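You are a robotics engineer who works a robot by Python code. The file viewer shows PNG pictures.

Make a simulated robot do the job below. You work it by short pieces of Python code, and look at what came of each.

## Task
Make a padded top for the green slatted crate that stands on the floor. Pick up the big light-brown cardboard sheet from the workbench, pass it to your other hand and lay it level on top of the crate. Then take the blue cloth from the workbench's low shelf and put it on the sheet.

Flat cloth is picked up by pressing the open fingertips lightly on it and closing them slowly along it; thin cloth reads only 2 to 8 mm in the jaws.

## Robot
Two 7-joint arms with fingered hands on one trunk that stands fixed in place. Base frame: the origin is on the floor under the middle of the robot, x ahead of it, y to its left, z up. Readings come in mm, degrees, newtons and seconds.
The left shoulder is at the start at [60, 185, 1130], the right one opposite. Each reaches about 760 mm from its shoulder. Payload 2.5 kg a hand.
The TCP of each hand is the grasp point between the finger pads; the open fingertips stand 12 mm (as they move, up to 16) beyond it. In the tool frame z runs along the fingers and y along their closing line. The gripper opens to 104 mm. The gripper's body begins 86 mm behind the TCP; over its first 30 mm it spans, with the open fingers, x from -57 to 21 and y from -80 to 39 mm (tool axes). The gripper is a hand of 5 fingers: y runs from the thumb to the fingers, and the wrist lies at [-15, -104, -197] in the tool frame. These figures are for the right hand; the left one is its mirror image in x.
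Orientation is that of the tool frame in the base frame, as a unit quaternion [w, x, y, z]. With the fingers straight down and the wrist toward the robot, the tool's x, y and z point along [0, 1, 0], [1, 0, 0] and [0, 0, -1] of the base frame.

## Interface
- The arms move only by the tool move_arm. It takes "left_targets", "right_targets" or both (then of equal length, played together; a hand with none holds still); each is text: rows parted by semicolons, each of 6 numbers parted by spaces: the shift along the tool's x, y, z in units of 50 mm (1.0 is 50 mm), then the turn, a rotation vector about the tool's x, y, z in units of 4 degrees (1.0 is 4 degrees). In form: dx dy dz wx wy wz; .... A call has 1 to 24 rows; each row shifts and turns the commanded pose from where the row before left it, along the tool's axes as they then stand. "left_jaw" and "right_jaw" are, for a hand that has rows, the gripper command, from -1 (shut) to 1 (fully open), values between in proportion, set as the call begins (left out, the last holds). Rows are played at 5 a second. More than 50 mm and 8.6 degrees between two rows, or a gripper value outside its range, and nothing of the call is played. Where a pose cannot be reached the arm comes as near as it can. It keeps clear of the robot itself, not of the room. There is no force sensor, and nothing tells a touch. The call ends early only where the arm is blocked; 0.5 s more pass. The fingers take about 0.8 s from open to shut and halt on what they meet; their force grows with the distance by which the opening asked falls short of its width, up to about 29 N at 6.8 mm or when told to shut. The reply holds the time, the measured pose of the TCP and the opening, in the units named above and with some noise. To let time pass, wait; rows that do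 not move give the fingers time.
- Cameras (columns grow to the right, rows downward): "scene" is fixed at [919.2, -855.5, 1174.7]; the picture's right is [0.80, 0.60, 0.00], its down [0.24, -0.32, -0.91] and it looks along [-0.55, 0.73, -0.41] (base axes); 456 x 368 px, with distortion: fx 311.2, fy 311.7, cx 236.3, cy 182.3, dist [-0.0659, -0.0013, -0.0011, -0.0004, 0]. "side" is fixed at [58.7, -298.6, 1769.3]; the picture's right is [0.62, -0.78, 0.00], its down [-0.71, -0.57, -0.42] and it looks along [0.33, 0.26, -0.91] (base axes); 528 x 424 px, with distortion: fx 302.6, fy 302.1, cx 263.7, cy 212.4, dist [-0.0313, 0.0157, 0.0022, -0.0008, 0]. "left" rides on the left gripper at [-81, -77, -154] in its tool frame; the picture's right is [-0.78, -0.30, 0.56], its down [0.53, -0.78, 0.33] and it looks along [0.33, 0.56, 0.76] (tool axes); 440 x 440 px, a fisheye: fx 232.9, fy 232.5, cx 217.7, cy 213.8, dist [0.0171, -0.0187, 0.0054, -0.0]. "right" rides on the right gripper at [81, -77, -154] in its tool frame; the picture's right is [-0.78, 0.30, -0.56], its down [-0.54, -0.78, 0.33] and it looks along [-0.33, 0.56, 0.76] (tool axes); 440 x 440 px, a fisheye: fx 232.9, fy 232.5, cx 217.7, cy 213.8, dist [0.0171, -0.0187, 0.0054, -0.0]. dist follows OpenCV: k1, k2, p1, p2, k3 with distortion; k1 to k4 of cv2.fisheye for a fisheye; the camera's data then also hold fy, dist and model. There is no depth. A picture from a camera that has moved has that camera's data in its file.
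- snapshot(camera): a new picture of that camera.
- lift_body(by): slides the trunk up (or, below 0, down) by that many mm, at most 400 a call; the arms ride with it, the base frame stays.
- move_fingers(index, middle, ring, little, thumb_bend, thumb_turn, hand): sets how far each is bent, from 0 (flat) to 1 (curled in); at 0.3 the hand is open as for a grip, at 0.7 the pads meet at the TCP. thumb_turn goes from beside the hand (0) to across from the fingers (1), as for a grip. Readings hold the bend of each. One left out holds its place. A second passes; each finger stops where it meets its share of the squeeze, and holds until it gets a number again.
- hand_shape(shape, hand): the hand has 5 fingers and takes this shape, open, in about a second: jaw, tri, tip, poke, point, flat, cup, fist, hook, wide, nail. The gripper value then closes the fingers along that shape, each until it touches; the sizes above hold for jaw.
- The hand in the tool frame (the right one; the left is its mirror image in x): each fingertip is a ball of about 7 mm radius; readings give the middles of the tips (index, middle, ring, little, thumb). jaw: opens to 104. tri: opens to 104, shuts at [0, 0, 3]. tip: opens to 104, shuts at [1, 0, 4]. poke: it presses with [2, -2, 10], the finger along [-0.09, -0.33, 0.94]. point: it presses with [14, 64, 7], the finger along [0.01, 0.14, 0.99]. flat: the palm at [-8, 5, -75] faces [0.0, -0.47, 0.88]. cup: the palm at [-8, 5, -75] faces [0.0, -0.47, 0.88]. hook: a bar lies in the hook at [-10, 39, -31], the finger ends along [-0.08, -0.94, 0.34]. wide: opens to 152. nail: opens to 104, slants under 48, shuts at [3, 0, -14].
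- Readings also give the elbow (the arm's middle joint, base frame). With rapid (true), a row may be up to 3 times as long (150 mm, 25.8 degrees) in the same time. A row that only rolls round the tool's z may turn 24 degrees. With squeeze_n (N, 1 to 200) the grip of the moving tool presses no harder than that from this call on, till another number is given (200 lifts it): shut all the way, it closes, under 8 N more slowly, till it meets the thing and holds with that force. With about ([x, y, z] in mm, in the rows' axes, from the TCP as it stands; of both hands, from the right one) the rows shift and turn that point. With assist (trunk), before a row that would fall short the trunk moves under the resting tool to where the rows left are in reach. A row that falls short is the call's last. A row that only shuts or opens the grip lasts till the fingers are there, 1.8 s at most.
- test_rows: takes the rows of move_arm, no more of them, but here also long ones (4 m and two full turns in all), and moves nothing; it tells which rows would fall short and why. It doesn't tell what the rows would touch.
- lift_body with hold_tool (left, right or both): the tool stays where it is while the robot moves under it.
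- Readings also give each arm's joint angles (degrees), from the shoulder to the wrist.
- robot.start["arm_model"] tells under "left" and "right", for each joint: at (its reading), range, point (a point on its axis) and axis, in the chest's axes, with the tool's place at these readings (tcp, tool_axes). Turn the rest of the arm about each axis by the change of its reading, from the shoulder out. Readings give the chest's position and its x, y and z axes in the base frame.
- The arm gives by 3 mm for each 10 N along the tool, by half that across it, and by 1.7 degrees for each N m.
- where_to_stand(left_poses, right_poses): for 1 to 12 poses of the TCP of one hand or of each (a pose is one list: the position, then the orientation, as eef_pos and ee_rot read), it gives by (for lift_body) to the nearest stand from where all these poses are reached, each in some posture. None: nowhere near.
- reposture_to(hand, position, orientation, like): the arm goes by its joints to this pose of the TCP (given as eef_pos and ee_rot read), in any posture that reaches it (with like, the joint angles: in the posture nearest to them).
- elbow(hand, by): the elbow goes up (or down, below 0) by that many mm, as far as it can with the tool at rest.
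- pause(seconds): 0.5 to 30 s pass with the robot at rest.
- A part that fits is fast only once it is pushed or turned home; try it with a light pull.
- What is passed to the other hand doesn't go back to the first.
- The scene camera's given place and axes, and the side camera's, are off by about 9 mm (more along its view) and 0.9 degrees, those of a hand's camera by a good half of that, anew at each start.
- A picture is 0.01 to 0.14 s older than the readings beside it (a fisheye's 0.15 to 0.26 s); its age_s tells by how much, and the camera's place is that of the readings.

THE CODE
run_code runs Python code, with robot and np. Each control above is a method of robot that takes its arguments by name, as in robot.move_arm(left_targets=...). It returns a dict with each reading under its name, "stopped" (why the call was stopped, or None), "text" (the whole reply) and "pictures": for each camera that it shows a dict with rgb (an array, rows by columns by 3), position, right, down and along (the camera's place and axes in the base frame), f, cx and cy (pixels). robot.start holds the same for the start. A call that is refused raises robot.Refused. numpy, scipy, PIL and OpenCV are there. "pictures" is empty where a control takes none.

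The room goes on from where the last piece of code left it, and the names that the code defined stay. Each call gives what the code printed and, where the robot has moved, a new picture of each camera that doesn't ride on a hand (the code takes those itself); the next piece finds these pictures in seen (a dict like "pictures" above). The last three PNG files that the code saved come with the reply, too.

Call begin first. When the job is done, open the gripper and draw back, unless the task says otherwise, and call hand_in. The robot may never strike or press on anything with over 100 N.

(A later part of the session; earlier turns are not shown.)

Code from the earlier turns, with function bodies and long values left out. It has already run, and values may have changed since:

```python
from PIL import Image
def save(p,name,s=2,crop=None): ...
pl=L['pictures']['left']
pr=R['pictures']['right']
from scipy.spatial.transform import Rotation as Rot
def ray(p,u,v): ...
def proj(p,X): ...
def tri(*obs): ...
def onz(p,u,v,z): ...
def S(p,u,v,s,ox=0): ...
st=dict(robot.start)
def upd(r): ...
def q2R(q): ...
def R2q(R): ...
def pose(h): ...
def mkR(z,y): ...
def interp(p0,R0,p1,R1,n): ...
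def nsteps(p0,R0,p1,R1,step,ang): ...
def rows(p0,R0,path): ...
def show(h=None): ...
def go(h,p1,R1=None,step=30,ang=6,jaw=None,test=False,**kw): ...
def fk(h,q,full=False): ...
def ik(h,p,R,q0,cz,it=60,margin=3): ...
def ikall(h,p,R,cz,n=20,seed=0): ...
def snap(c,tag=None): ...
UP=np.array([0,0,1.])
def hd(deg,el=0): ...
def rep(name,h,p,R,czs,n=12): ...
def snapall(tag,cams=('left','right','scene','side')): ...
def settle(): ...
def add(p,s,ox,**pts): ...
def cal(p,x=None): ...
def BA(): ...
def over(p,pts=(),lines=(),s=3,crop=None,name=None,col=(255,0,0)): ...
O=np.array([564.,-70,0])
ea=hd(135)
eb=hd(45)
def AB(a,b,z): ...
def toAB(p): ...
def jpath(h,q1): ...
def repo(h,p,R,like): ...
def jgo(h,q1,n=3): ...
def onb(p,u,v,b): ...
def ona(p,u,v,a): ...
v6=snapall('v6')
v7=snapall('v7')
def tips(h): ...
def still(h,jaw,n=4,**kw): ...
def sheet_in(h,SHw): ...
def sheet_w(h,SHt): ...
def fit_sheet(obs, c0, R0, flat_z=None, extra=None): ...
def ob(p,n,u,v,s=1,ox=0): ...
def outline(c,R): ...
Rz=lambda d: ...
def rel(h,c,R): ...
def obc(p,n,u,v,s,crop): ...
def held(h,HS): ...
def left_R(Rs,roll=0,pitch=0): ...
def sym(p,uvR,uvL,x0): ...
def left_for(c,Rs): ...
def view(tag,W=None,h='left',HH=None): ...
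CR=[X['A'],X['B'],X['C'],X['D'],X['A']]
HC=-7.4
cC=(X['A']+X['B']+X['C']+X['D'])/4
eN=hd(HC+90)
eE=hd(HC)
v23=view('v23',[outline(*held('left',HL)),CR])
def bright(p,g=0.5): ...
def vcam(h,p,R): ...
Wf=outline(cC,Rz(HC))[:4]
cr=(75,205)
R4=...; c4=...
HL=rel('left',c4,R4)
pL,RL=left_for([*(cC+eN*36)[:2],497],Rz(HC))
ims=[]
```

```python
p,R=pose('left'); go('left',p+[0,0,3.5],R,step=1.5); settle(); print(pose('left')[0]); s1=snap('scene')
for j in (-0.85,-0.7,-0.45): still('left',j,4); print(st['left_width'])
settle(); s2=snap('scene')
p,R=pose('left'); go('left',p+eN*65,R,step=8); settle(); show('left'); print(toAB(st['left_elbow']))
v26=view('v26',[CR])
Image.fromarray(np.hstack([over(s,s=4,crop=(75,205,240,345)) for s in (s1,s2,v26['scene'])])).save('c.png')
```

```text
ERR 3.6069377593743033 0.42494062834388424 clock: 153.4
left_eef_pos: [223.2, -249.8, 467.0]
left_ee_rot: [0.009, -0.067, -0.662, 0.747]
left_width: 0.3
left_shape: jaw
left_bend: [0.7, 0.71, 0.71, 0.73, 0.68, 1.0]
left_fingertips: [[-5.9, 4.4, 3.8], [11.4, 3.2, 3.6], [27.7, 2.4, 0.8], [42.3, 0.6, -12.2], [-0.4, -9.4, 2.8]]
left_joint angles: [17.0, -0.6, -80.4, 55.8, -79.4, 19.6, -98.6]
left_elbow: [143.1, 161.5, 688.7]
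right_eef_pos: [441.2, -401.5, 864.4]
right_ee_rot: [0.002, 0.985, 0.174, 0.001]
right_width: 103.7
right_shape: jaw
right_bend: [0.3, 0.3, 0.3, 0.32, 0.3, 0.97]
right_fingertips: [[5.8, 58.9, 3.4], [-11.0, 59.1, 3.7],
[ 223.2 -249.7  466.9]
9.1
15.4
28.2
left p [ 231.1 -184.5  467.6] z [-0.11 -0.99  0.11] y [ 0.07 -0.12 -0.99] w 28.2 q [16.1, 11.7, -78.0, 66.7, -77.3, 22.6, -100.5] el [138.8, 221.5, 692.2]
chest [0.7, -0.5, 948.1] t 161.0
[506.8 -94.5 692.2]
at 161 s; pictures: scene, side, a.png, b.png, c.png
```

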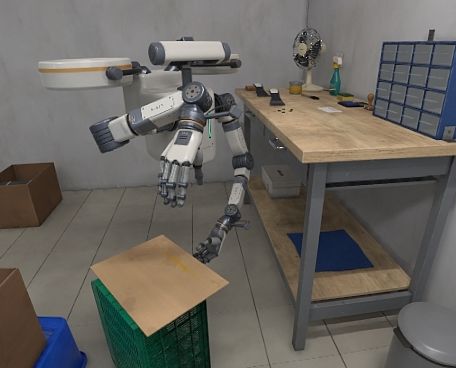

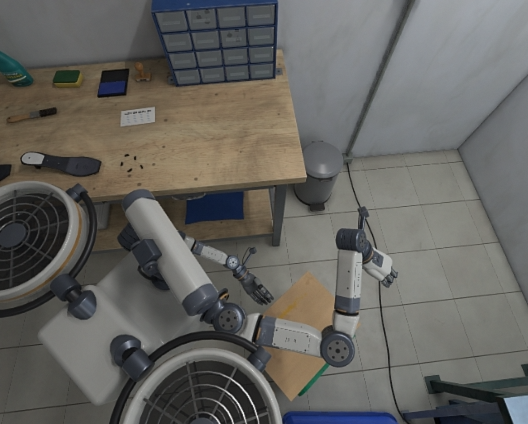

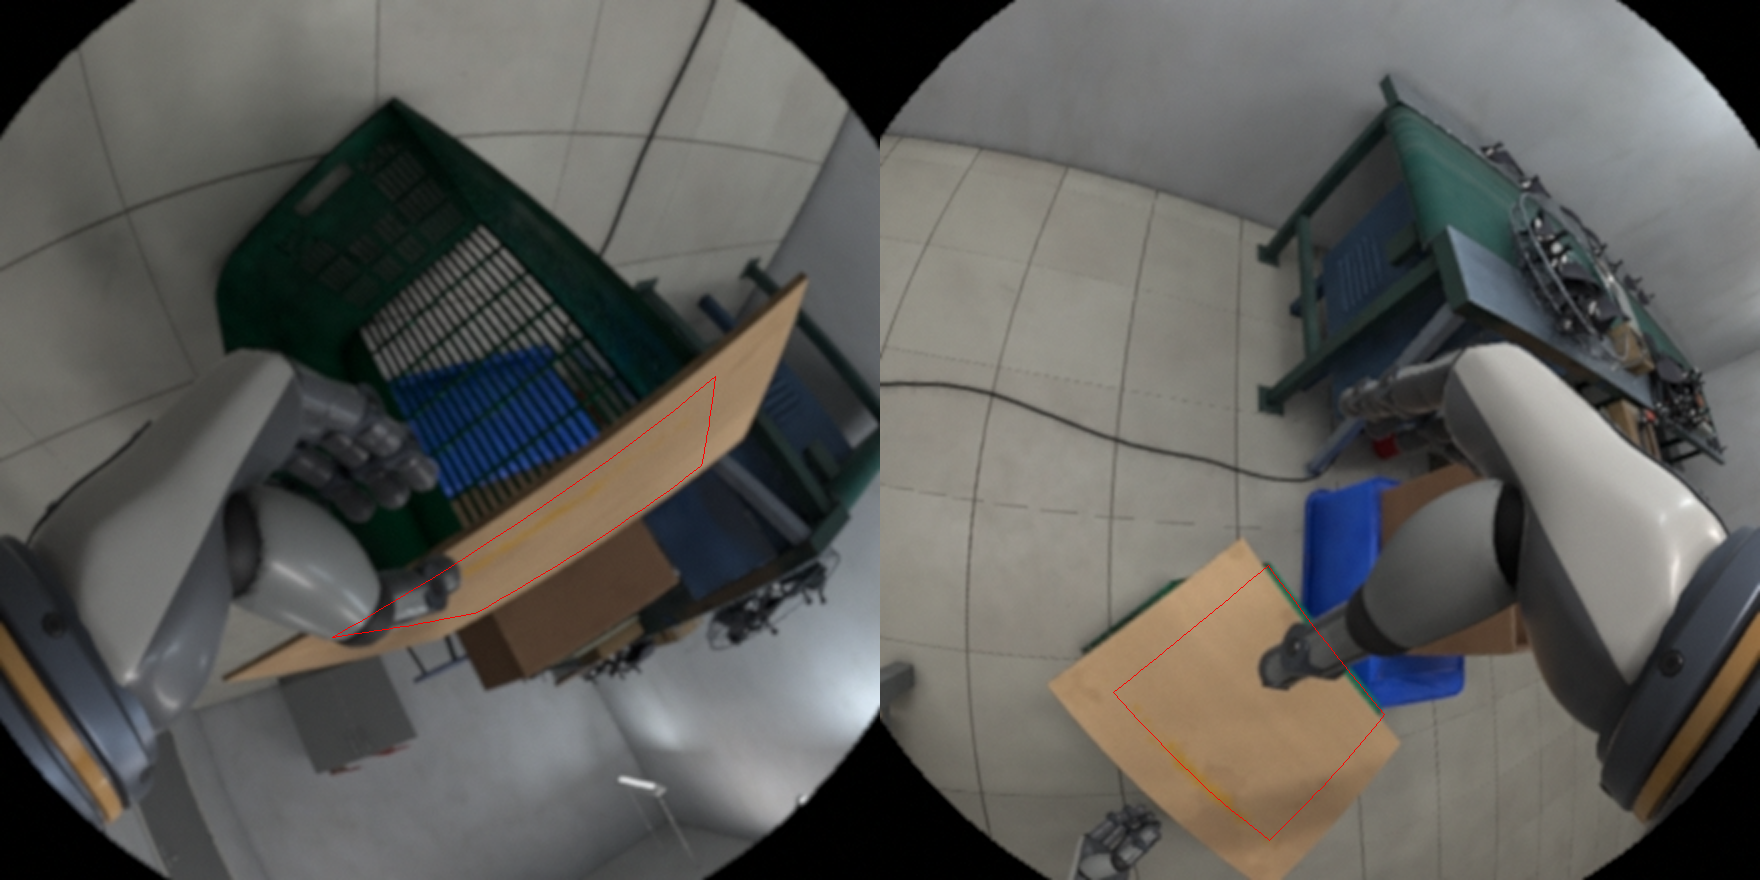

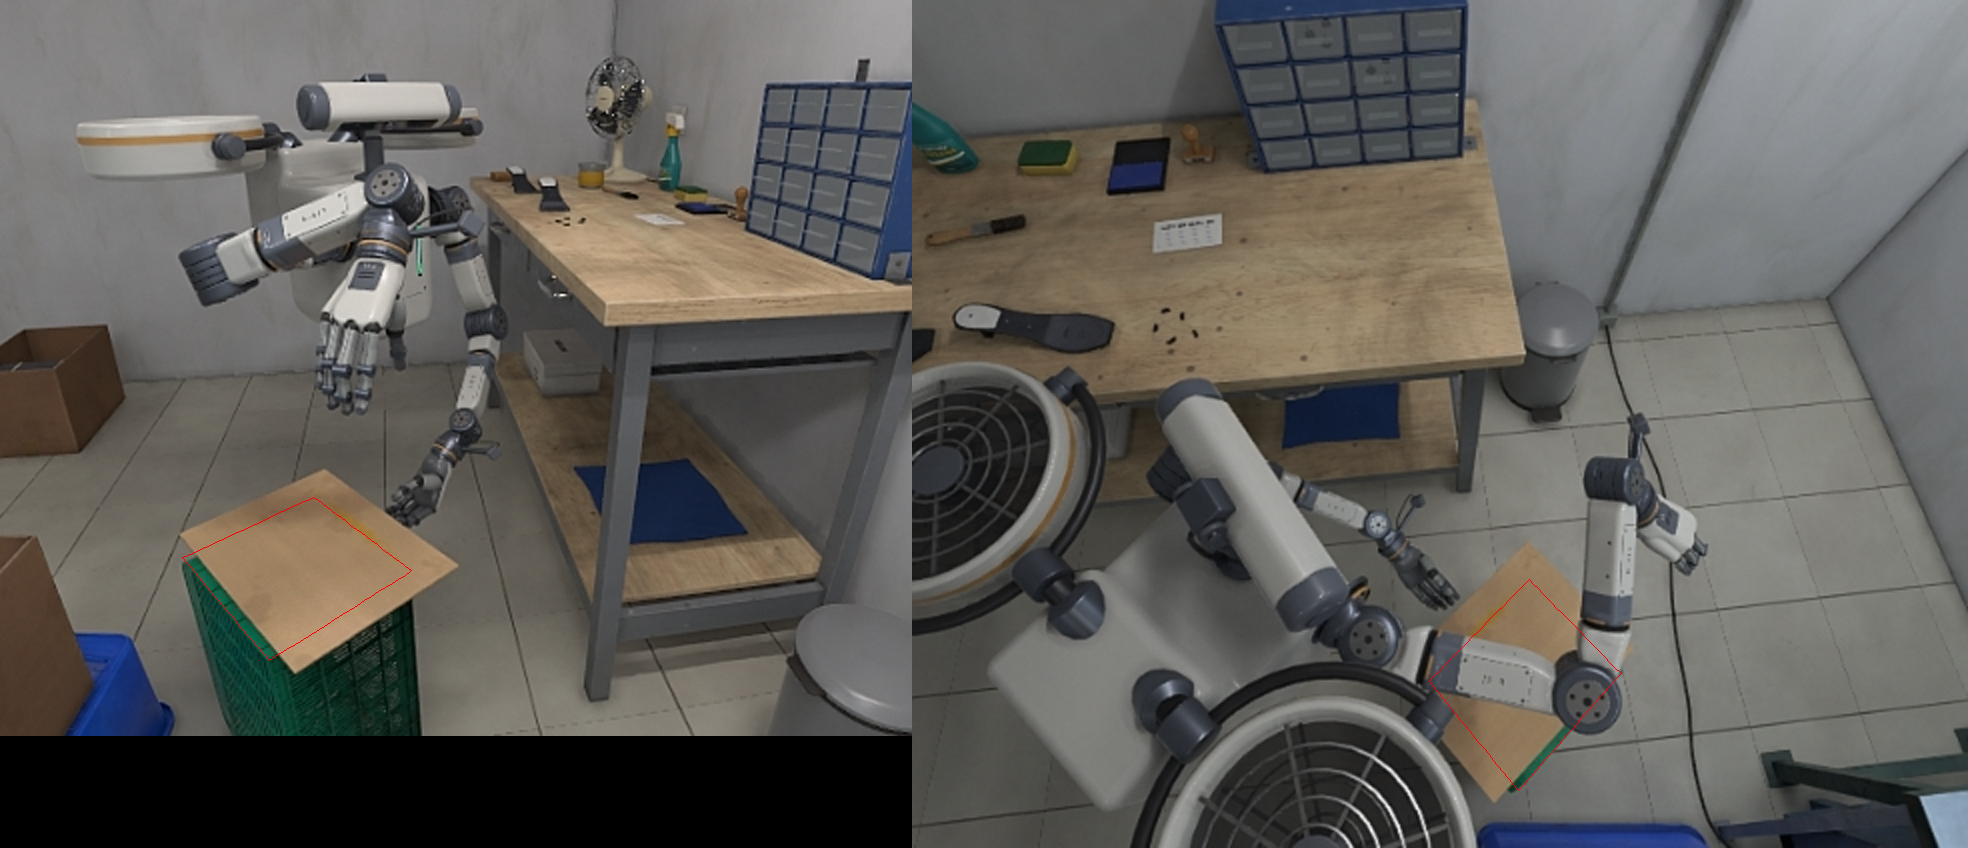

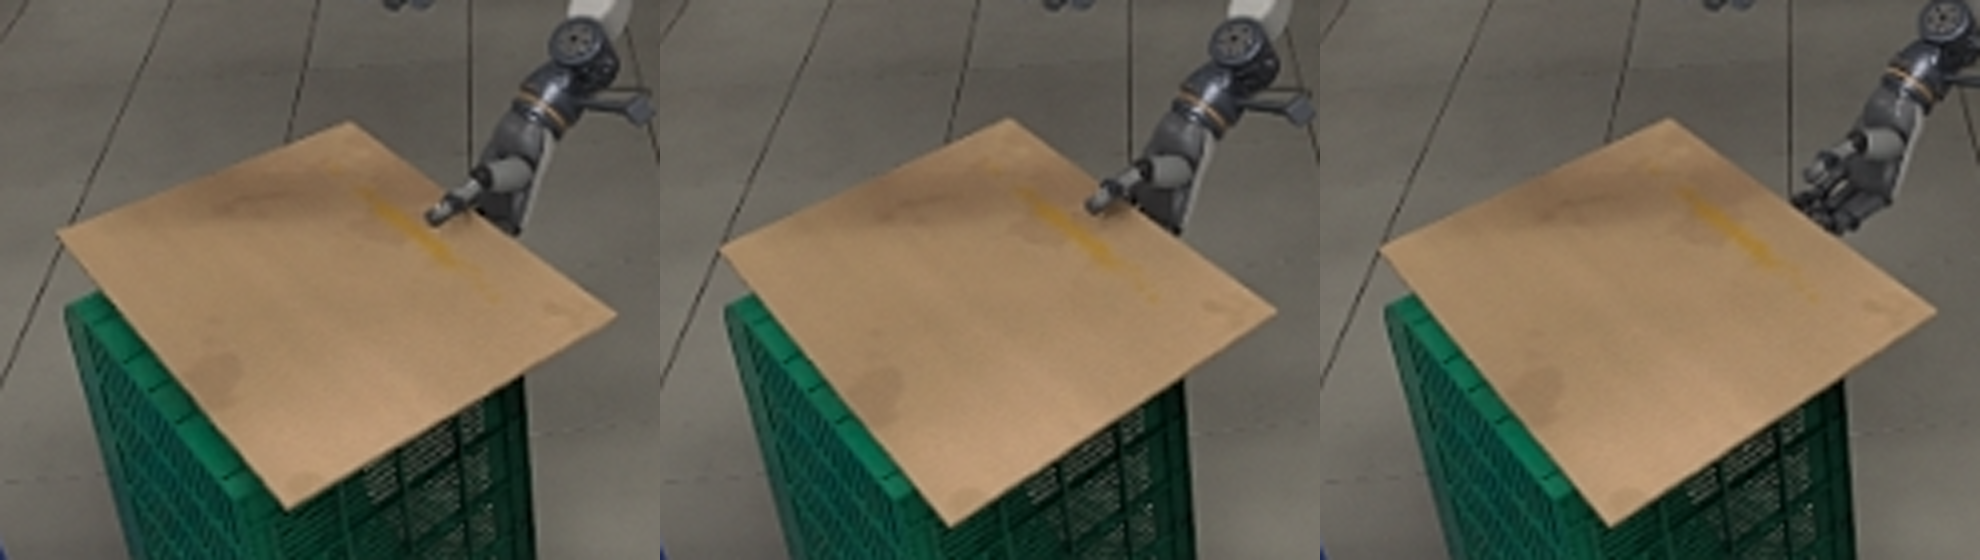

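```python
cr=(75,205)
c5,R5=fit_sheet([obc(v26['scene'],'NL',1668-1320,118,4,cr),obc(v26['scene'],'NR',1381-1320,248,4,cr),obc(v26['scene'],'FR',1610-1320,526,4,cr),obc(v26['scene'],'FL',1937-1320,311,4,cr),ob(v26['left'],'FL',808,277,2),ob(v26['left'],'FR',746,440,2),ob(v26['left'],'NL',222,682,2),ob(v26['right'],'FL',1048,685,2,880),ob(v26['right'],'FR',1241,537,2,880),ob(v26['right'],'NR',1400,743,2,880),ob(v26['side'],'FL',1528,542,2,912),ob(v26['side'],'NR',1494,802,2,912)],cC+eN*36,Rz(HC))
print('offset E,N',(c5-cC)@eE,(c5-cC)@eN)
still('left',-1,6,squeeze_n=8); print(st['left_fingertips'])
RP=mkR(-eN,-UP)
edge=c5+R5[:,1]*149; edge[2]=c5[2]-2
go('left',edge+eN*22,RP,step=6,ang=2); settle(); go('left',edge+eN*22,RP); settle(); print(pose('left')[0]-edge)
s=snap('left'); over(s,lines=[outline(c5,R5)],s=3,name='a.png');
```

```text
centre [ 205.4 -362.4  475. ] AB [  46.8 -460.3  475. ] heading -8.3 normal [0.003 0.007 1.   ] tilt 0.4 res [ 0.4  0.4 -0.1 -0.1  0.5 -0.8 -0.1  0.2  0.1 -0.  -0.7  0.2  1.8 -0.1 -1.1 -0.3 -0.   0.8 -0.3  0.1 -0.5  0.4 -0.4  1. ]
offset E,N 0.29019341275995303 37.18312503416916
[[-6.1, 4.0, 3.8], [11.8, 1.9, 3.2], [27.1, 2.8, -0.4], [41.8, 5.2, -11.6], [1.3, -4.7, 3.0]]
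[ 1.977 20.156 -1.696]
at 166 s; pictures: scene, side, a.png
```

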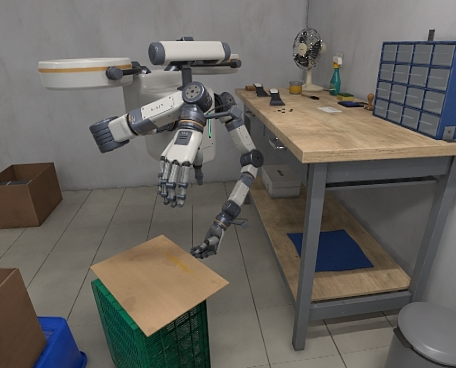

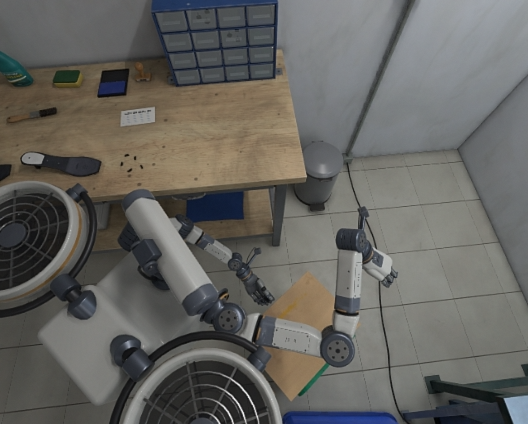

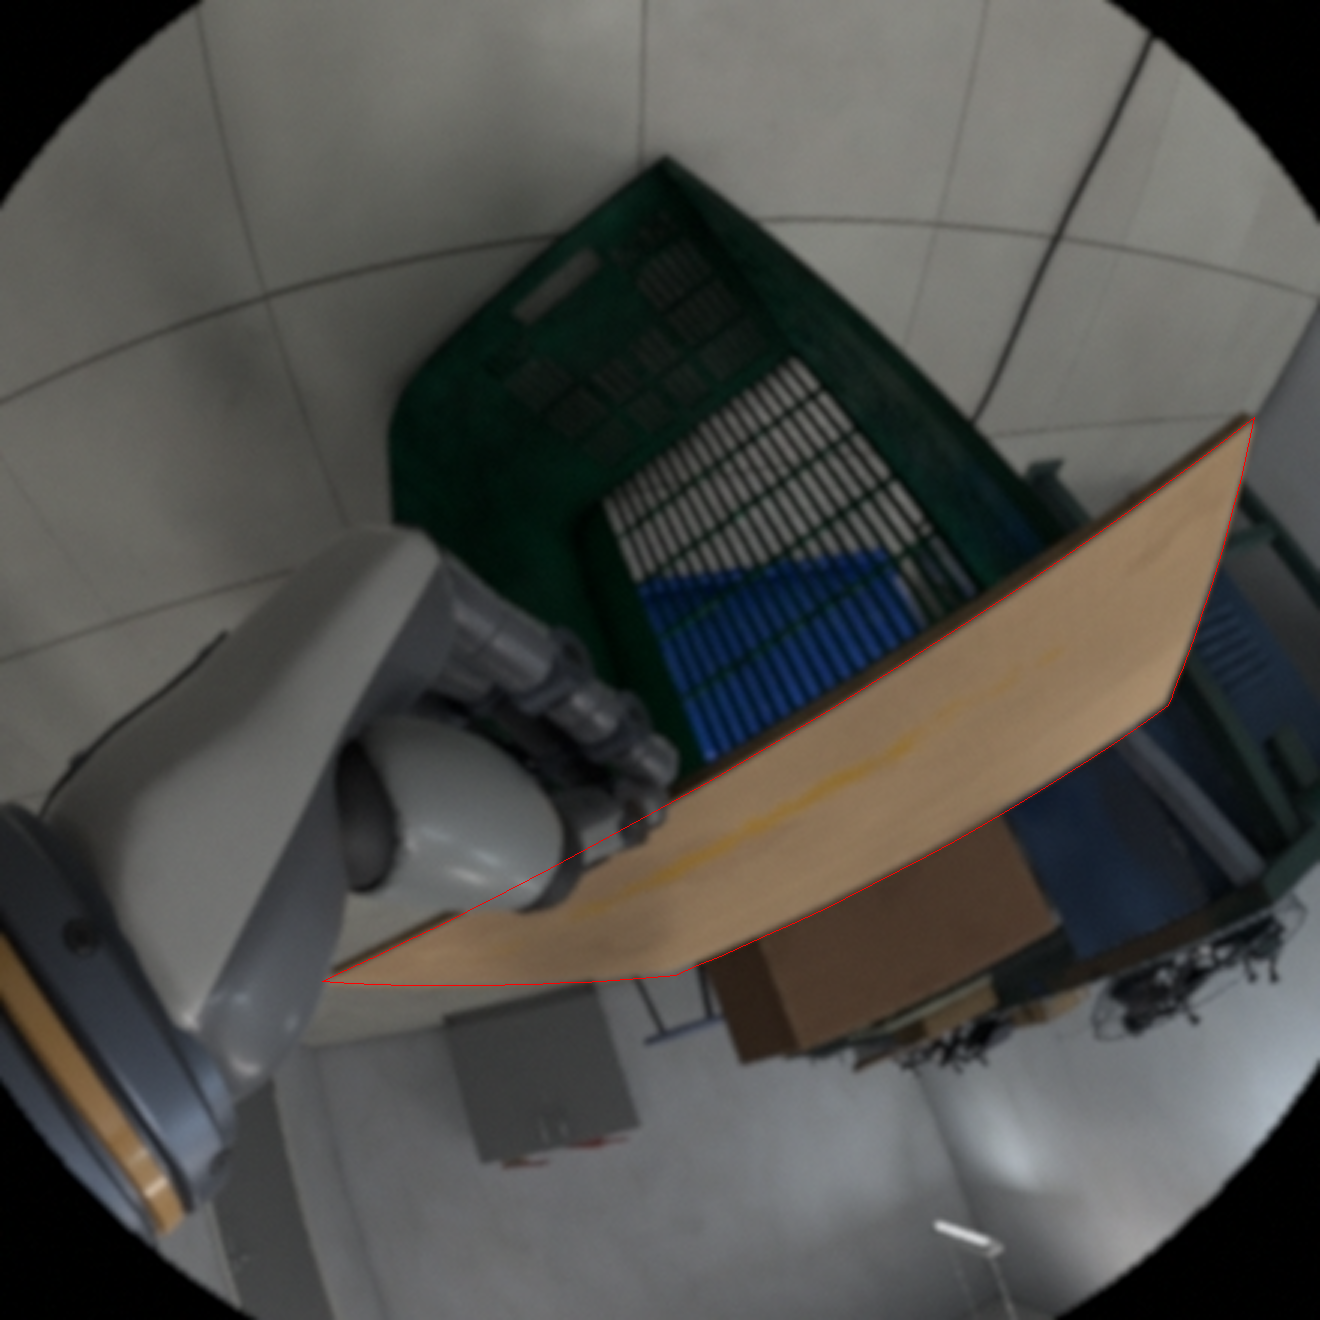

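```python
tp=edge+eN*(9.5-37)-UP*1
go('left',tp,RP,step=4); settle(); print(pose('left')[0]-tp); s1=snap('scene')
go('left',tp+eN*55,RP,step=6); settle(); show('left'); print(toAB(st['left_elbow']))
v27=view('v27',[outline(c5-eN*37,R5),CR])
```

```text
[1.119 0.927 0.804]
left p [ 231.4 -187.9  472.1] z [-0.13 -0.99 -0.  ] y [-0.  0. -1.] w 0.0 q [28.2, 12.8, -93.6, 73.2, -93.7, 18.8, -65.2] el [187.3, 222.5, 713.5]
chest [0.7, -0.5, 948.3] t 172.2
[473.2 -59.5 713.5]
at 172 s; pictures: scene, side, a.png, b.png
```

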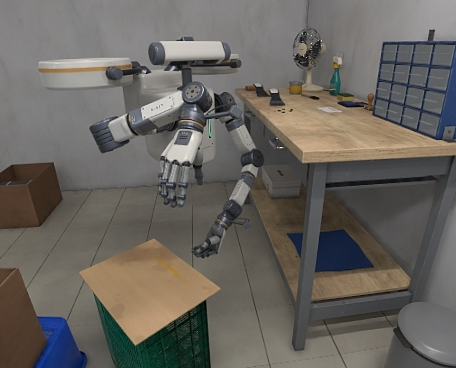

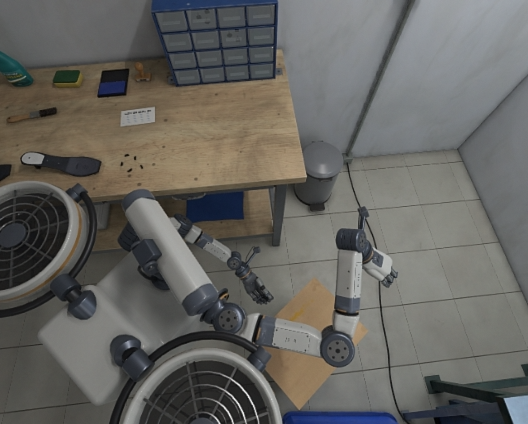

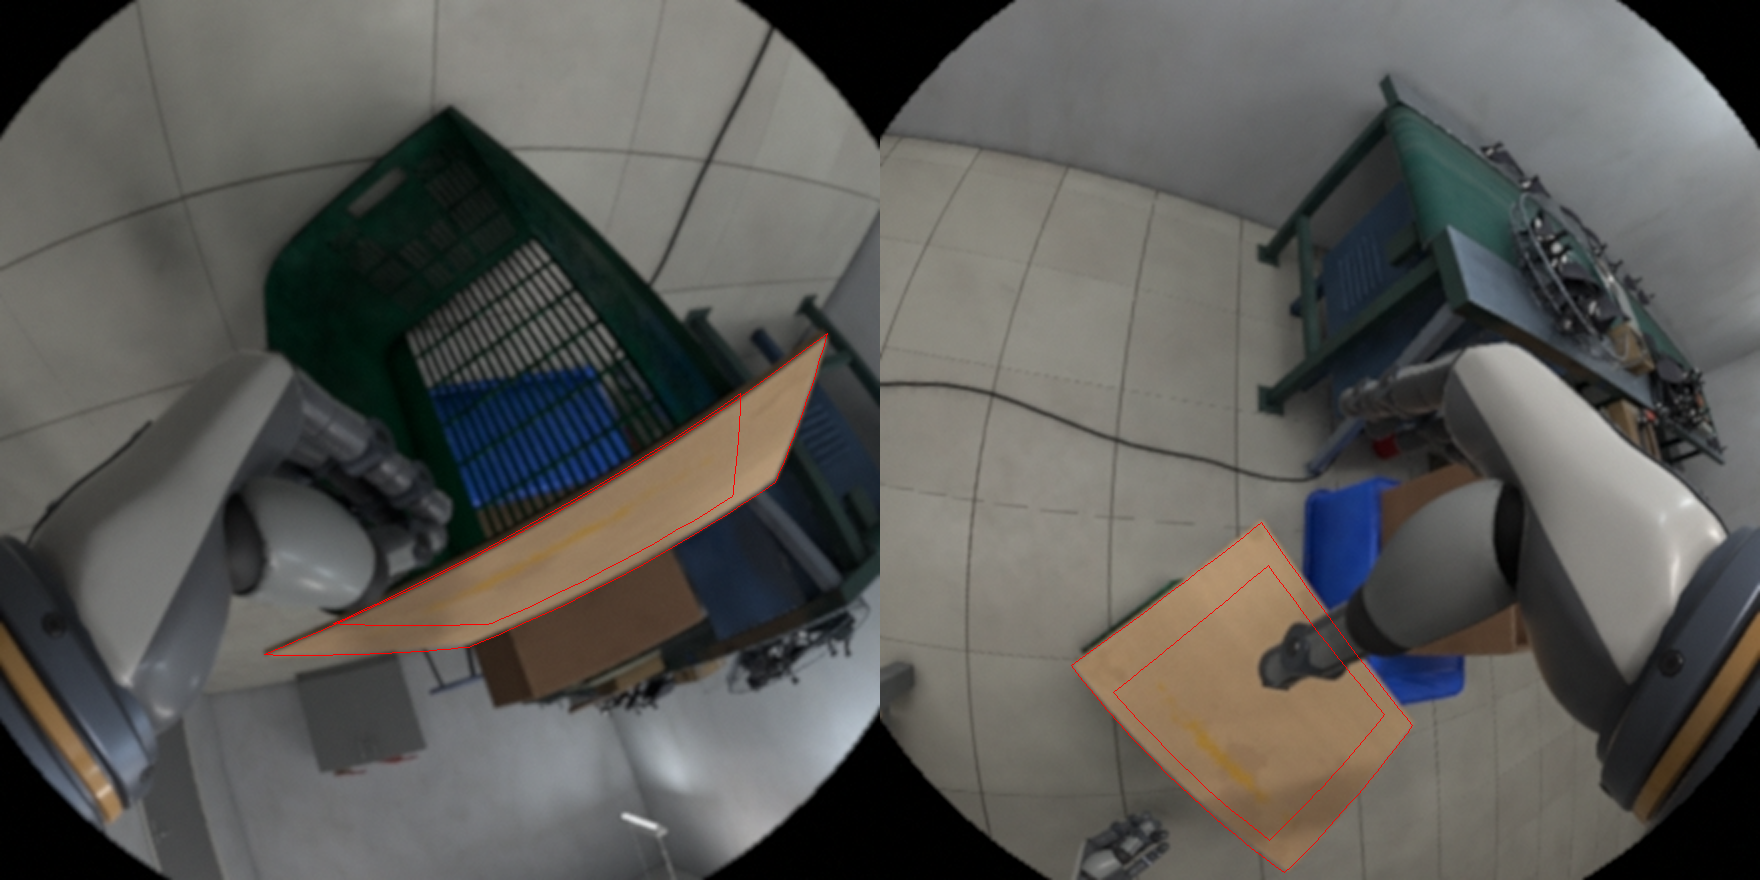

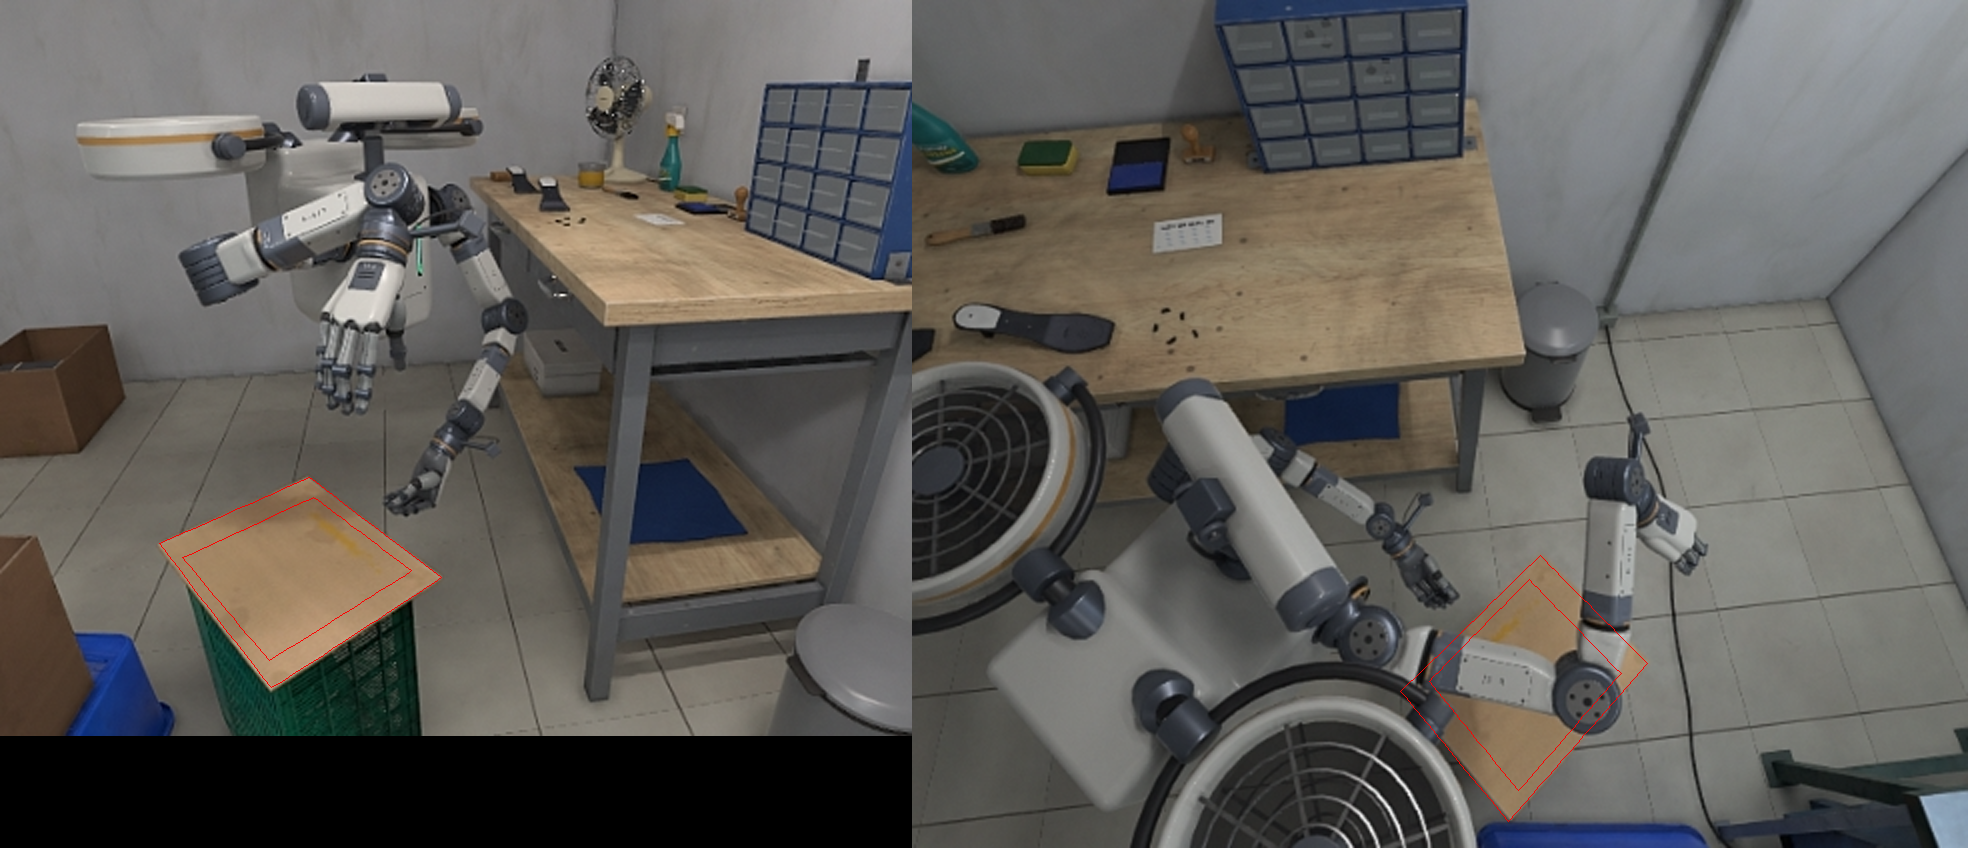

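```python
cSh=c5-eN*37; RSh=R5
over(v27['side'],s=6,crop=(0,150,160,330),name='a.png')
over(bright(v27['scene'],0.7),s=5,crop=(225,110,456,368),name='b.png')
over(v27['scene'],s=6,crop=(30,30,260,140),name='c.png');
```

```text
at 172 s; pictures: a.png, b.png, c.png
```

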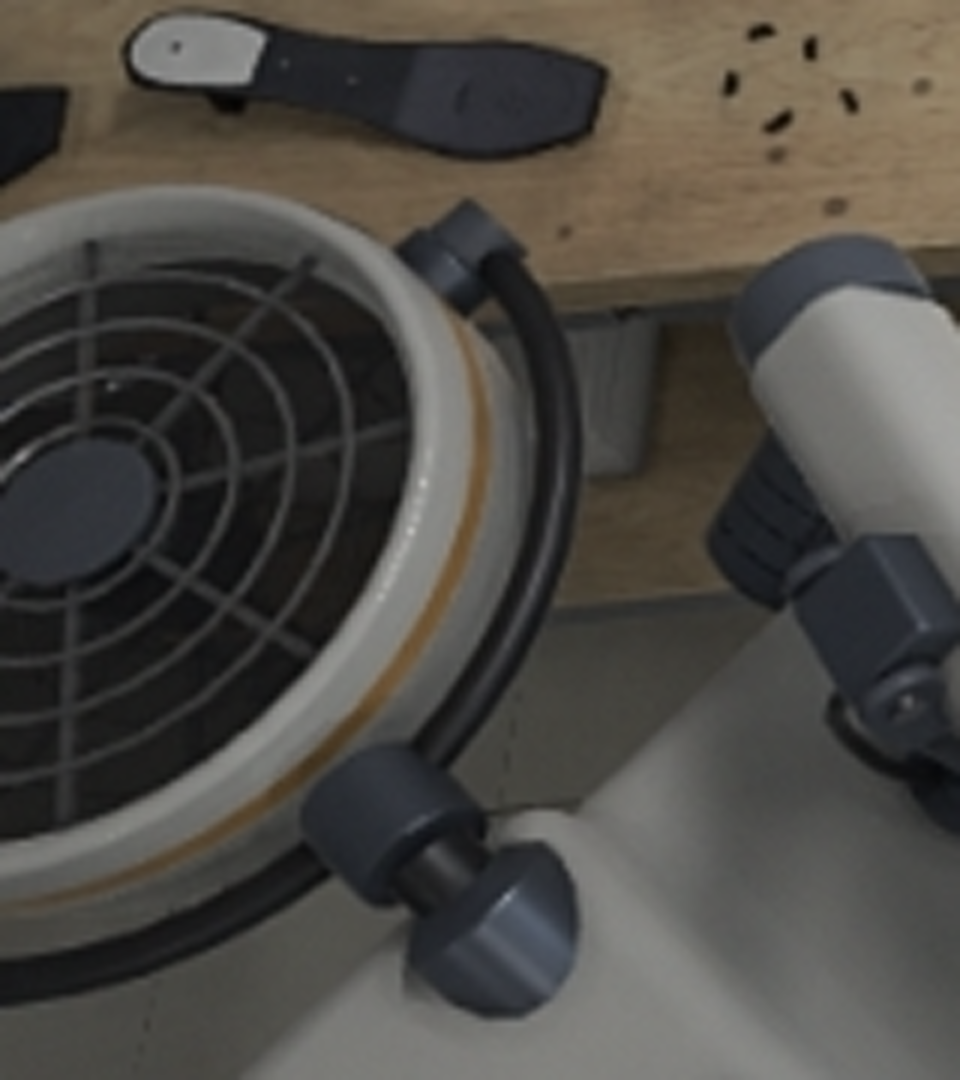

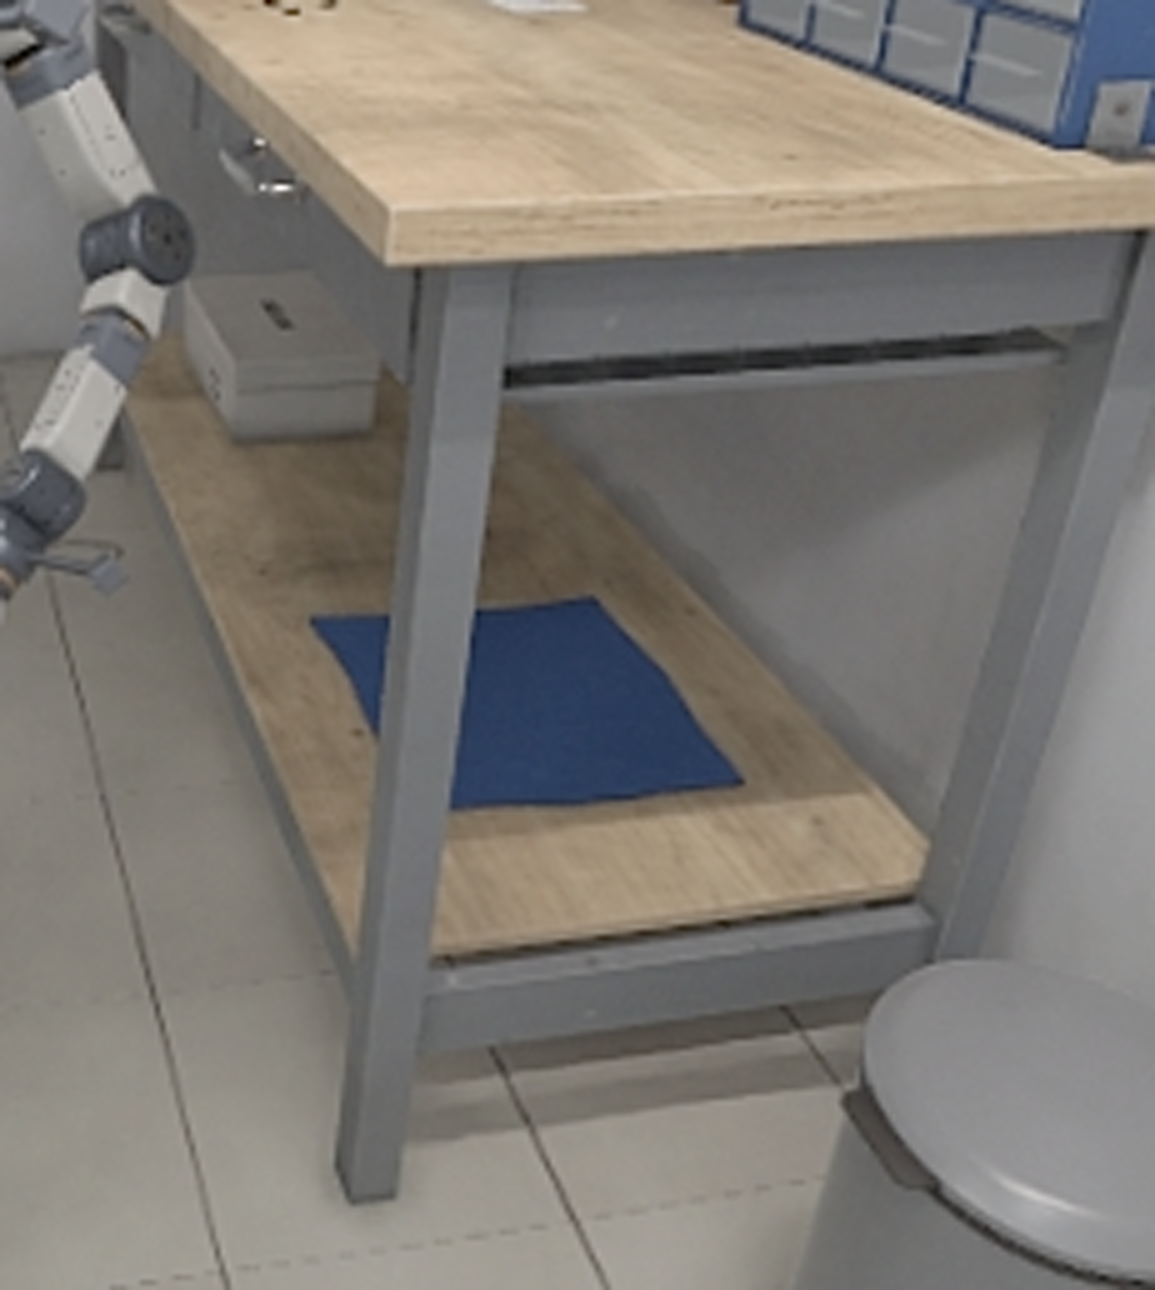

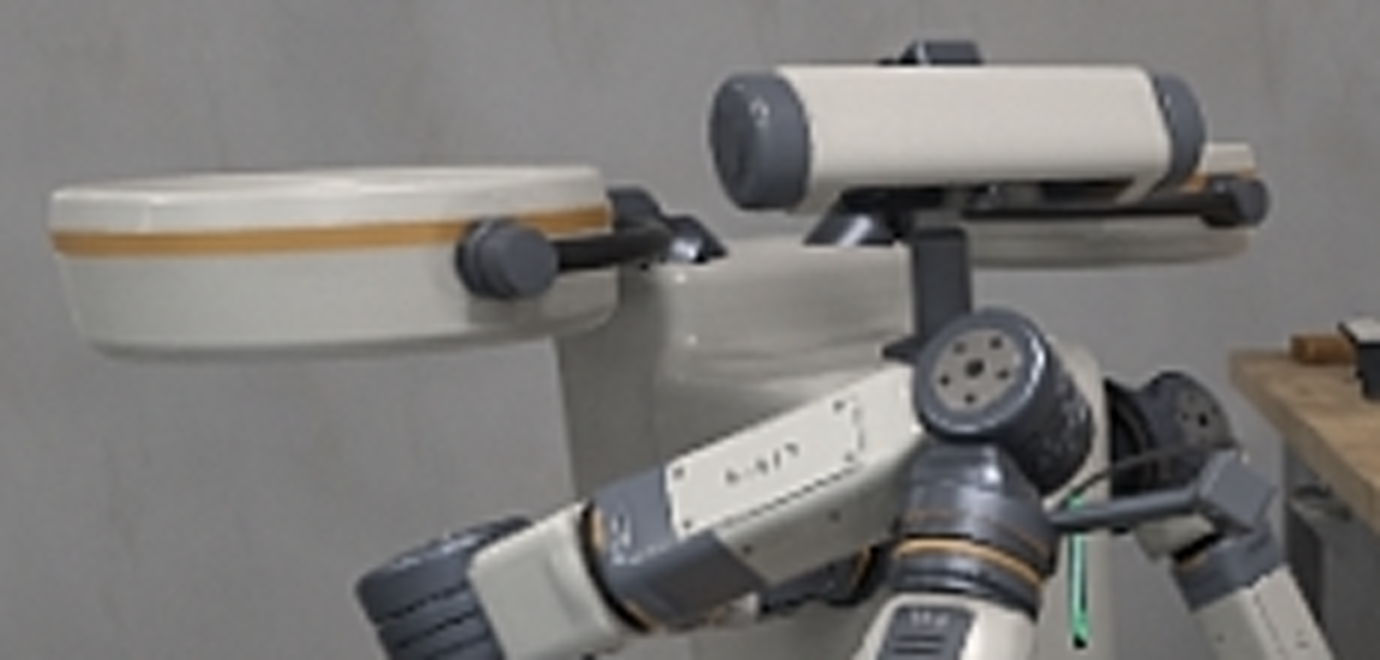

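```python
q_=cal(v27['side']); s_=cal(v27['scene']); cz=948
for zz in (195,210):
    print(zz,'rim',[toAB(onz(q_,*obc(None,0,u,v,6,(0,150))[2:],cz+zz)) for u,v in((190,186),(90,192),(300,208))],'hub',onz(q_,*obc(None,0,75,510,6,(0,150))[2:],cz+zz))
print('knob',toAB(onz(q_,*obc(None,0,470,200,6,(0,150))[2:],cz+175)))
print('scene rightmost',[onb(s_,*obc(None,0,1270,200,6,(30,30))[2:],b) for b in(-100,-80)], [onb(s_,*obc(None,0,1253,145,6,(30,30))[2:],b) for b in(-100,-80)])
cr=(225,110); f=lambda u,v: obc(None,0,u,v,5,cr)[2:]
print('leg floor',[toAB(onz(s_,*f(u,v),0)) for u,v in((335,1165),(348,1203),(396,1198))])
print('drawer bottom',onb(s_,*f(385,358),50),onb(s_,*f(405,385),50),onb(s_,*f(290,265),50),'runner',ona(s_,*f(505,403),100))
r3=cal(v7['right']); print('v7 drawer',onb(cal(v6['right']),*S(None,972,692,2,880)[1:],50),onb(cal(v6['right']),*S(None,885,640,2,880)[1:],50))
print('lockbox',[toAB(onz(s_,*f(u,v),243)) for u,v in((237,440),(375,430))])
print('shelf front',[toAB(onz(s_,*f(u,v),243)) for u,v in((355,965),(200,570))],[toAB(onz(q_,u,v,243)) for u,v in((200,241),(270,233))])
```

```text
195 rim [array([ 725.4,  -83.6, 1143. ]), array([ 765.9,  -82. , 1143. ]), array([ 677.9,  -99.2, 1143. ])] hub [-115.9  292.6 1143. ]
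210 rim [array([ 712.8,  -93.8, 1158. ]), array([ 752.4,  -92.3, 1158. ]), array([ 666.5, -109.2, 1158. ])] hub [-111.8  278.6 1158. ]
knob [ 622.   -89.8 1123. ]
scene rightmost [array([ 502., -100., 1116.]), array([ 634.,  -80., 1110.])] [array([ 581. , -100. , 1149.3]), array([ 720.9,  -80. , 1146.7])]
leg floor [array([86.2, 57.8,  0. ]), array([47.4, 57.8,  0. ]), array([45.7, 99.7,  0. ])]
drawer bottom [122.5  50.  751.7] [ 81.5  50.  749.9] [359.5  50.  733.6] runner [100.  130.5 722.4]
v7 drawer [ 90.9  50.  737. ] [169.5  50.  731.2]
lockbox [array([1009. ,  183.6,  243. ]), array([1009.7,  376.3,  243. ])]
shelf front [array([ 79.3,  53.8, 243. ]), array([690.2,  62.2, 243. ])] [array([481.7,  51.3, 243. ]), array([104.3,  58.2, 243. ])]
at 172 s; pictures: none, as the robot has not moved
```

```python
def boxd(P,lo,hi):
    P=np.atleast_2d(P); d=np.maximum(np.maximum(np.array(lo)-P,P-np.array(hi)),0); return np.linalg.norm(d,axis=1)
def toABs(P): P=np.atleast_2d(P); return np.stack([(P-O)@ea,(P-O)@eb,P[:,2]],1)
def armpts(h,q,cz):
    p,R,pts,_=fk(h,q,True); s=1 if h=='right' else -1; z=np.array([0,0,cz])
    sh,el,wr=pts[1],pts[3],pts[5]; P=[];r=[]
    for t in np.linspace(0.3,1,6): P.append(sh+(el-sh)*t); r.append(45)
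    for t in np.linspace(0.15,1,7): P.append(el+(wr-el)*t); r.append(40)
    for l,rr in (([-15*s,-65,-145],38),([-15*s,-20,-95],40),([81*s,-77,-154],22),([30*s,-72,-150],15)): P.append(p+R@l); r.append(rr)
    return np.array(P)+z,np.array(r)
def clear(h,q,cz):
    P,r=armpts(h,q,cz); A=toABs(P); out={}
    out['chest']=(boxd(P-[0,0,cz],[-70,-75,-180],[65,75,50])-35-r).min()
    out['bench']=min((boxd(A,lo,hi)-r).min() for lo,hi in (([0,0,865],[1460,640,900]),([45,50,720],[1410,590,865]),([400,15,750],[550,50,800]),([45,55,0],[90,100,865]),([45,55,180],[1410,590,245]),([1000,170,240],[1250,390,360])))
    C=np.stack([(P-cC)@eE,(P-cC)@eN,P[:,2]],1)
    out['sheet']=min((boxd(C,[-200,-150,468],[200,150,476])-r).min(),(boxd(C,[-148,-128,0],[148,128,470])-r).min())
    return {k:int(v) for k,v in out.items()}
def best(h,p,R,cz,n=14,top=2):
    o=ikall(h,p,R,cz,n); o=[(min(m*2,*[v for v in clear(h,q,cz).values()]),m,q,el) for m,q,el in o]; o.sort(key=lambda a:-a[0])
    for s,m,q,el in o[:top]: print('   ',h,'cz',cz,'mar',round(m),q.round().astype(int).tolist(),'el',el.round(),clear(h,q,cz))
    if not o: print('   ',h,cz,'none')
    return o
print('now',clear('left',st['left_joint angles'],948),clear('right',st['right_joint angles'],948))
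def down(head,tilt=0,side=0):
    R=mkR(-UP,hd(head)); return R@Rot.from_euler('x',-tilt,degrees=True).as_matrix()@Rot.from_euler('y',side,degrees=True).as_matrix()
print(down(0,20)[:,2],down(0,0,20)[:,2])
for cz in (610,680):
    print('shelf mid');best('left',AB(400,200,255),down(45),cz,top=1)
    print('shelf L');best('left',AB(530,110,255),down(0),cz,top=1);best('left',AB(530,110,255),down(30),cz,top=1)
    print('shelf R');best('right',AB(275,110,255),down(60),cz,top=1)
for cz in (800,900,980):
    print('NW'); 
    for R_ in (down(-52,20,-25),down(-60,30,-35),down(-80,30,-20)): best('left',[100,-265,495],R_,cz,top=1)
    print('SW'); best('right',[65,-510,495],down(0),cz,top=1)
```

```text
now {'chest': 46, 'bench': 38, 'sheet': 119} {'chest': 105, 'bench': 247, 'sheet': 432}
[ 0.342  0.    -0.94 ] [ 0.     0.342 -0.94 ]
shelf mid
    left cz 610 mar 33 [9, 56, -23, 110, 19, -82, 76] el [103. 404. 456.] {'chest': 95, 'bench': 65, 'sheet': 441}
shelf L
    left cz 610 mar 20 [-24, 11, 50, 124, -132, 82, 149] el [-37. 253. 366.] {'chest': 50, 'bench': 65, 'sheet': 389}
    left cz 610 mar 7 [-36, 18, 36, 133, -157, 71, -162] el [-77. 279. 396.] {'chest': 58, 'bench': 65, 'sheet': 398}
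shelf R
    right cz 610 mar 13 [79, -10, -111, 60, -104, 32, -158] el [ 316. -119.  551.] {'chest': 35, 'bench': 65, 'sheet': 92}
shelf mid
    left cz 680 mar 45 [29, 62, -61, 99, 19, -67, 97] el [136. 416. 561.] {'chest': 100, 'bench': 65, 'sheet': 466}
shelf L
    left cz 680 mar 24 [-18, 1, 51, 112, -138, 76, 133] el [-11. 205. 419.] {'chest': 36, 'bench': 65, 'sheet': 379}
    left cz 680 mar 4 [79, 2, 143, 121, -12, -74, -129] el [322. 208. 615.] {'chest': 58, 'bench': 62, 'sheet': 421}
shelf R
    right cz 680 mar 3 [39, -20, -47, 44, -153, 49, 162] el [227. -79. 495.] {'chest': 10, 'bench': 64, 'sheet': 107}
NW
    left cz 800 mar 3 [64, -20, -125, 114, -7, -68, 117] el [278.  78. 679.] {'chest': -58, 'bench': 97, 'sheet': 56}
    left cz 800 mar 4 [73, -19, -137, 110, -35, -54, 147] el [296.  82. 715.] {'chest': -8, 'bench': 84, 'sheet': 46}
    left cz 800 mar 7 [28, 4, -93, 109, -157, 33, -156] el [184. 182. 559.] {'chest': -11, 'bench': 118, 'sheet': 51}
SW
    right cz 800 mar 22 [-44, 18, 89, 100, -98, 93, 118] el [-115. -286.  620.] {'chest': 60, 'bench': 465, 'sheet': 74}
NW
    left cz 900 mar 4 [2, 3, -88, 95, 160, 33, -128] el [ 69. 179. 629.] {'chest': 19, 'bench': 136, 'sheet': 56}
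    left cz 900 mar 24 [-12, 1, -62, 88, 62, -26, -46] el [ 13. 171. 634.] {'chest': 20, 'bench': 149, 'sheet': 46}
    left cz 900 mar 7 [59, -16, -139, 89, -53, -32, 140] el [271.  98. 754.] {'chest': 22, 'bench': 78, 'sheet': 51}
SW
    right cz 900 mar 26 [-40, 15, 78, 88, -102, 81, 104] el [-102. -272.  701.] {'chest': 56, 'bench': 446, 'sheet': 74}
NW
    left cz 980 mar 23 [2, 0, -89, 74, 140, 18, -105] el [ 71. 164. 710.] {'chest': 15, 'bench': 133, 'sheet': 56}
    left cz 980 mar 8 [16, -1, -101, 61, -146, -14, -164] el [128. 160. 719.] {'chest': 21, 'bench': 117, 'sheet': 46}
    left cz 980 mar 9 [41, -14, -138, 65, -86, -25, 162] el [219. 107. 775.] {'chest': 16, 'bench': 92, 'sheet': 51}
SW
    right cz 980 mar 28 [-38, 17, 68, 70, -99, 69, 92] el [ -88. -282.  775.] {'chest': 59, 'bench': 445, 'sheet': 74}
at 172 s; pictures: none, as the robot has not moved
```

```python
_old=armpts
def armpts(h,q,cz,tipsr=True):
    P,r=_old(h,q,cz); p,R=fk(h,q); s=1 if h=='right' else -1
    ex=np.array([[0,45,-30],[-35*s,45,-35],[0,-45,-35],[-15*s,10,-60]])
    return np.vstack([P,ex@R.T+p+[0,0,cz]]),np.r_[r,[28,28,25,35]]
def jcheck(h,qs,cz,n=6):
    q0=np.array(qs[0],float)
    for q1 in qs[1:]:
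        for t in np.linspace(0,1,n+1)[1:]:
            q=q0+(np.array(q1)-q0)*t; p,R,pts,_=fk(h,q,True); print(q.round().astype(int).tolist(),(p+[0,0,cz]).round(),'el',(pts[3]+[0,0,cz]).round(),clear(h,q,cz))
        q0=np.array(q1,float)
o=best('left',[270,30,560],down(20,10),1050,n=30,top=6)
q1=[5,8,-45,60,-60,10,-60]
jcheck('left',[st['left_joint angles'],q1],1050,4)
```

```text
left cz 1050 mar 30 [-19, 7, -52, 99, -58, -72, 84] el [-15. 203. 790.] {'chest': 35, 'bench': 151, 'sheet': 255}
    left cz 1050 mar 3 [58, -5, -144, 99, 24, -100, 160] el [278. 149. 894.] {'chest': 36, 'bench': 2, 'sheet': 255}
    left cz 1050 mar 3 [58, -5, -144, 99, -156, 100, -20] el [278. 149. 894.] {'chest': 36, 'bench': 2, 'sheet': 255}
    left cz 1050 mar 5 [56, -3, -142, 99, -159, 101, -22] el [275. 157. 889.] {'chest': 37, 'bench': -1, 'sheet': 255}
    left cz 1050 mar 5 [57, -3, -142, 99, -159, 101, -21] el [276. 156. 889.] {'chest': 37, 'bench': -1, 'sheet': 255}
    left cz 1050 mar 4 [-39, -19, -24, 99, -78, -40, 69] el [-84.  88. 842.] {'chest': -53, 'bench': 153, 'sheet': 255}
[22, 12, -81, 70, -85, 17, -64] [ 291. -192.  589.] el [165. 220. 803.] {'chest': 43, 'bench': 47, 'sheet': 82}
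[17, 10, -69, 67, -77, 14, -63] [ 350. -168.  589.] el [144. 215. 794.] {'chest': 40, 'bench': 65, 'sheet': 95}
[11, 9, -57, 63, -68, 12, -61] [ 396. -119.  570.] el [121. 212. 788.] {'chest': 38, 'bench': 84, 'sheet': 118}
[5, 8, -45, 60, -60, 10, -60] [421. -49. 534.] el [ 97. 209. 783.] {'chest': 37, 'bench': 100, 'sheet': 158}
at 172 s; pictures: none, as the robot has not moved
```

```python
cz=st['chest position'][2]
pt=AB(330,-60,440); print(pt)
q2,e=ik('left',pt,down(30,10),[-5,15,-35,85,-30,-60,80],cz); print(q2.round(),e)
jcheck('left',[st['left_joint angles'],q1,q2],cz,5)
```

```text
[288.228 120.919 440.   ]
[-20.  14. -41. 101. -52. -70.  89.] 3.0438501557872622e-05
[24, 12, -84, 71, -87, 17, -64] [ 278. -193.  486.] el [169. 221. 703.] {'chest': 43, 'bench': 55, 'sheet': 59}
[19, 11, -74, 68, -80, 15, -63] [ 327. -181.  490.] el [152. 217. 696.] {'chest': 41, 'bench': 71, 'sheet': 58}
[14, 10, -64, 65, -73, 14, -62] [ 370. -151.  482.] el [135. 214. 690.] {'chest': 39, 'bench': 85, 'sheet': 75}
[10, 9, -55, 63, -67, 12, -61] [ 403. -106.  462.] el [116. 211. 685.] {'chest': 38, 'bench': 98, 'sheet': 107}
[5, 8, -45, 60, -60, 10, -60] [421. -49. 432.] el [ 97. 209. 681.] {'chest': 37, 'bench': 112, 'sheet': 154}
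[0, 9, -44, 68, -58, -6, -30] [416.  -3. 420.] el [ 74. 215. 680.] {'chest': 38, 'bench': 121, 'sheet': 183}
[-5, 11, -44, 76, -57, -22, 0] [392.  37. 414.] el [ 51. 221. 680.] {'chest': 40, 'bench': 116, 'sheet': 230}
[-10, 12, -43, 85, -55, -38, 29] [358.  69. 414.] el [ 28. 227. 683.] {'chest': 42, 'bench': 118, 'sheet': 225}
[-15, 13, -42, 93, -53, -54, 59] [322.  95. 423.] el [  6. 233. 687.] {'chest': 44, 'bench': 132, 'sheet': 213}
[-20, 14, -41, 101, -52, -70, 89] [288. 121. 440.] el [-16. 239. 694.] {'chest': 46, 'bench': 135, 'sheet': 248}
at 172 s; pictures: none, as the robot has not moved
```

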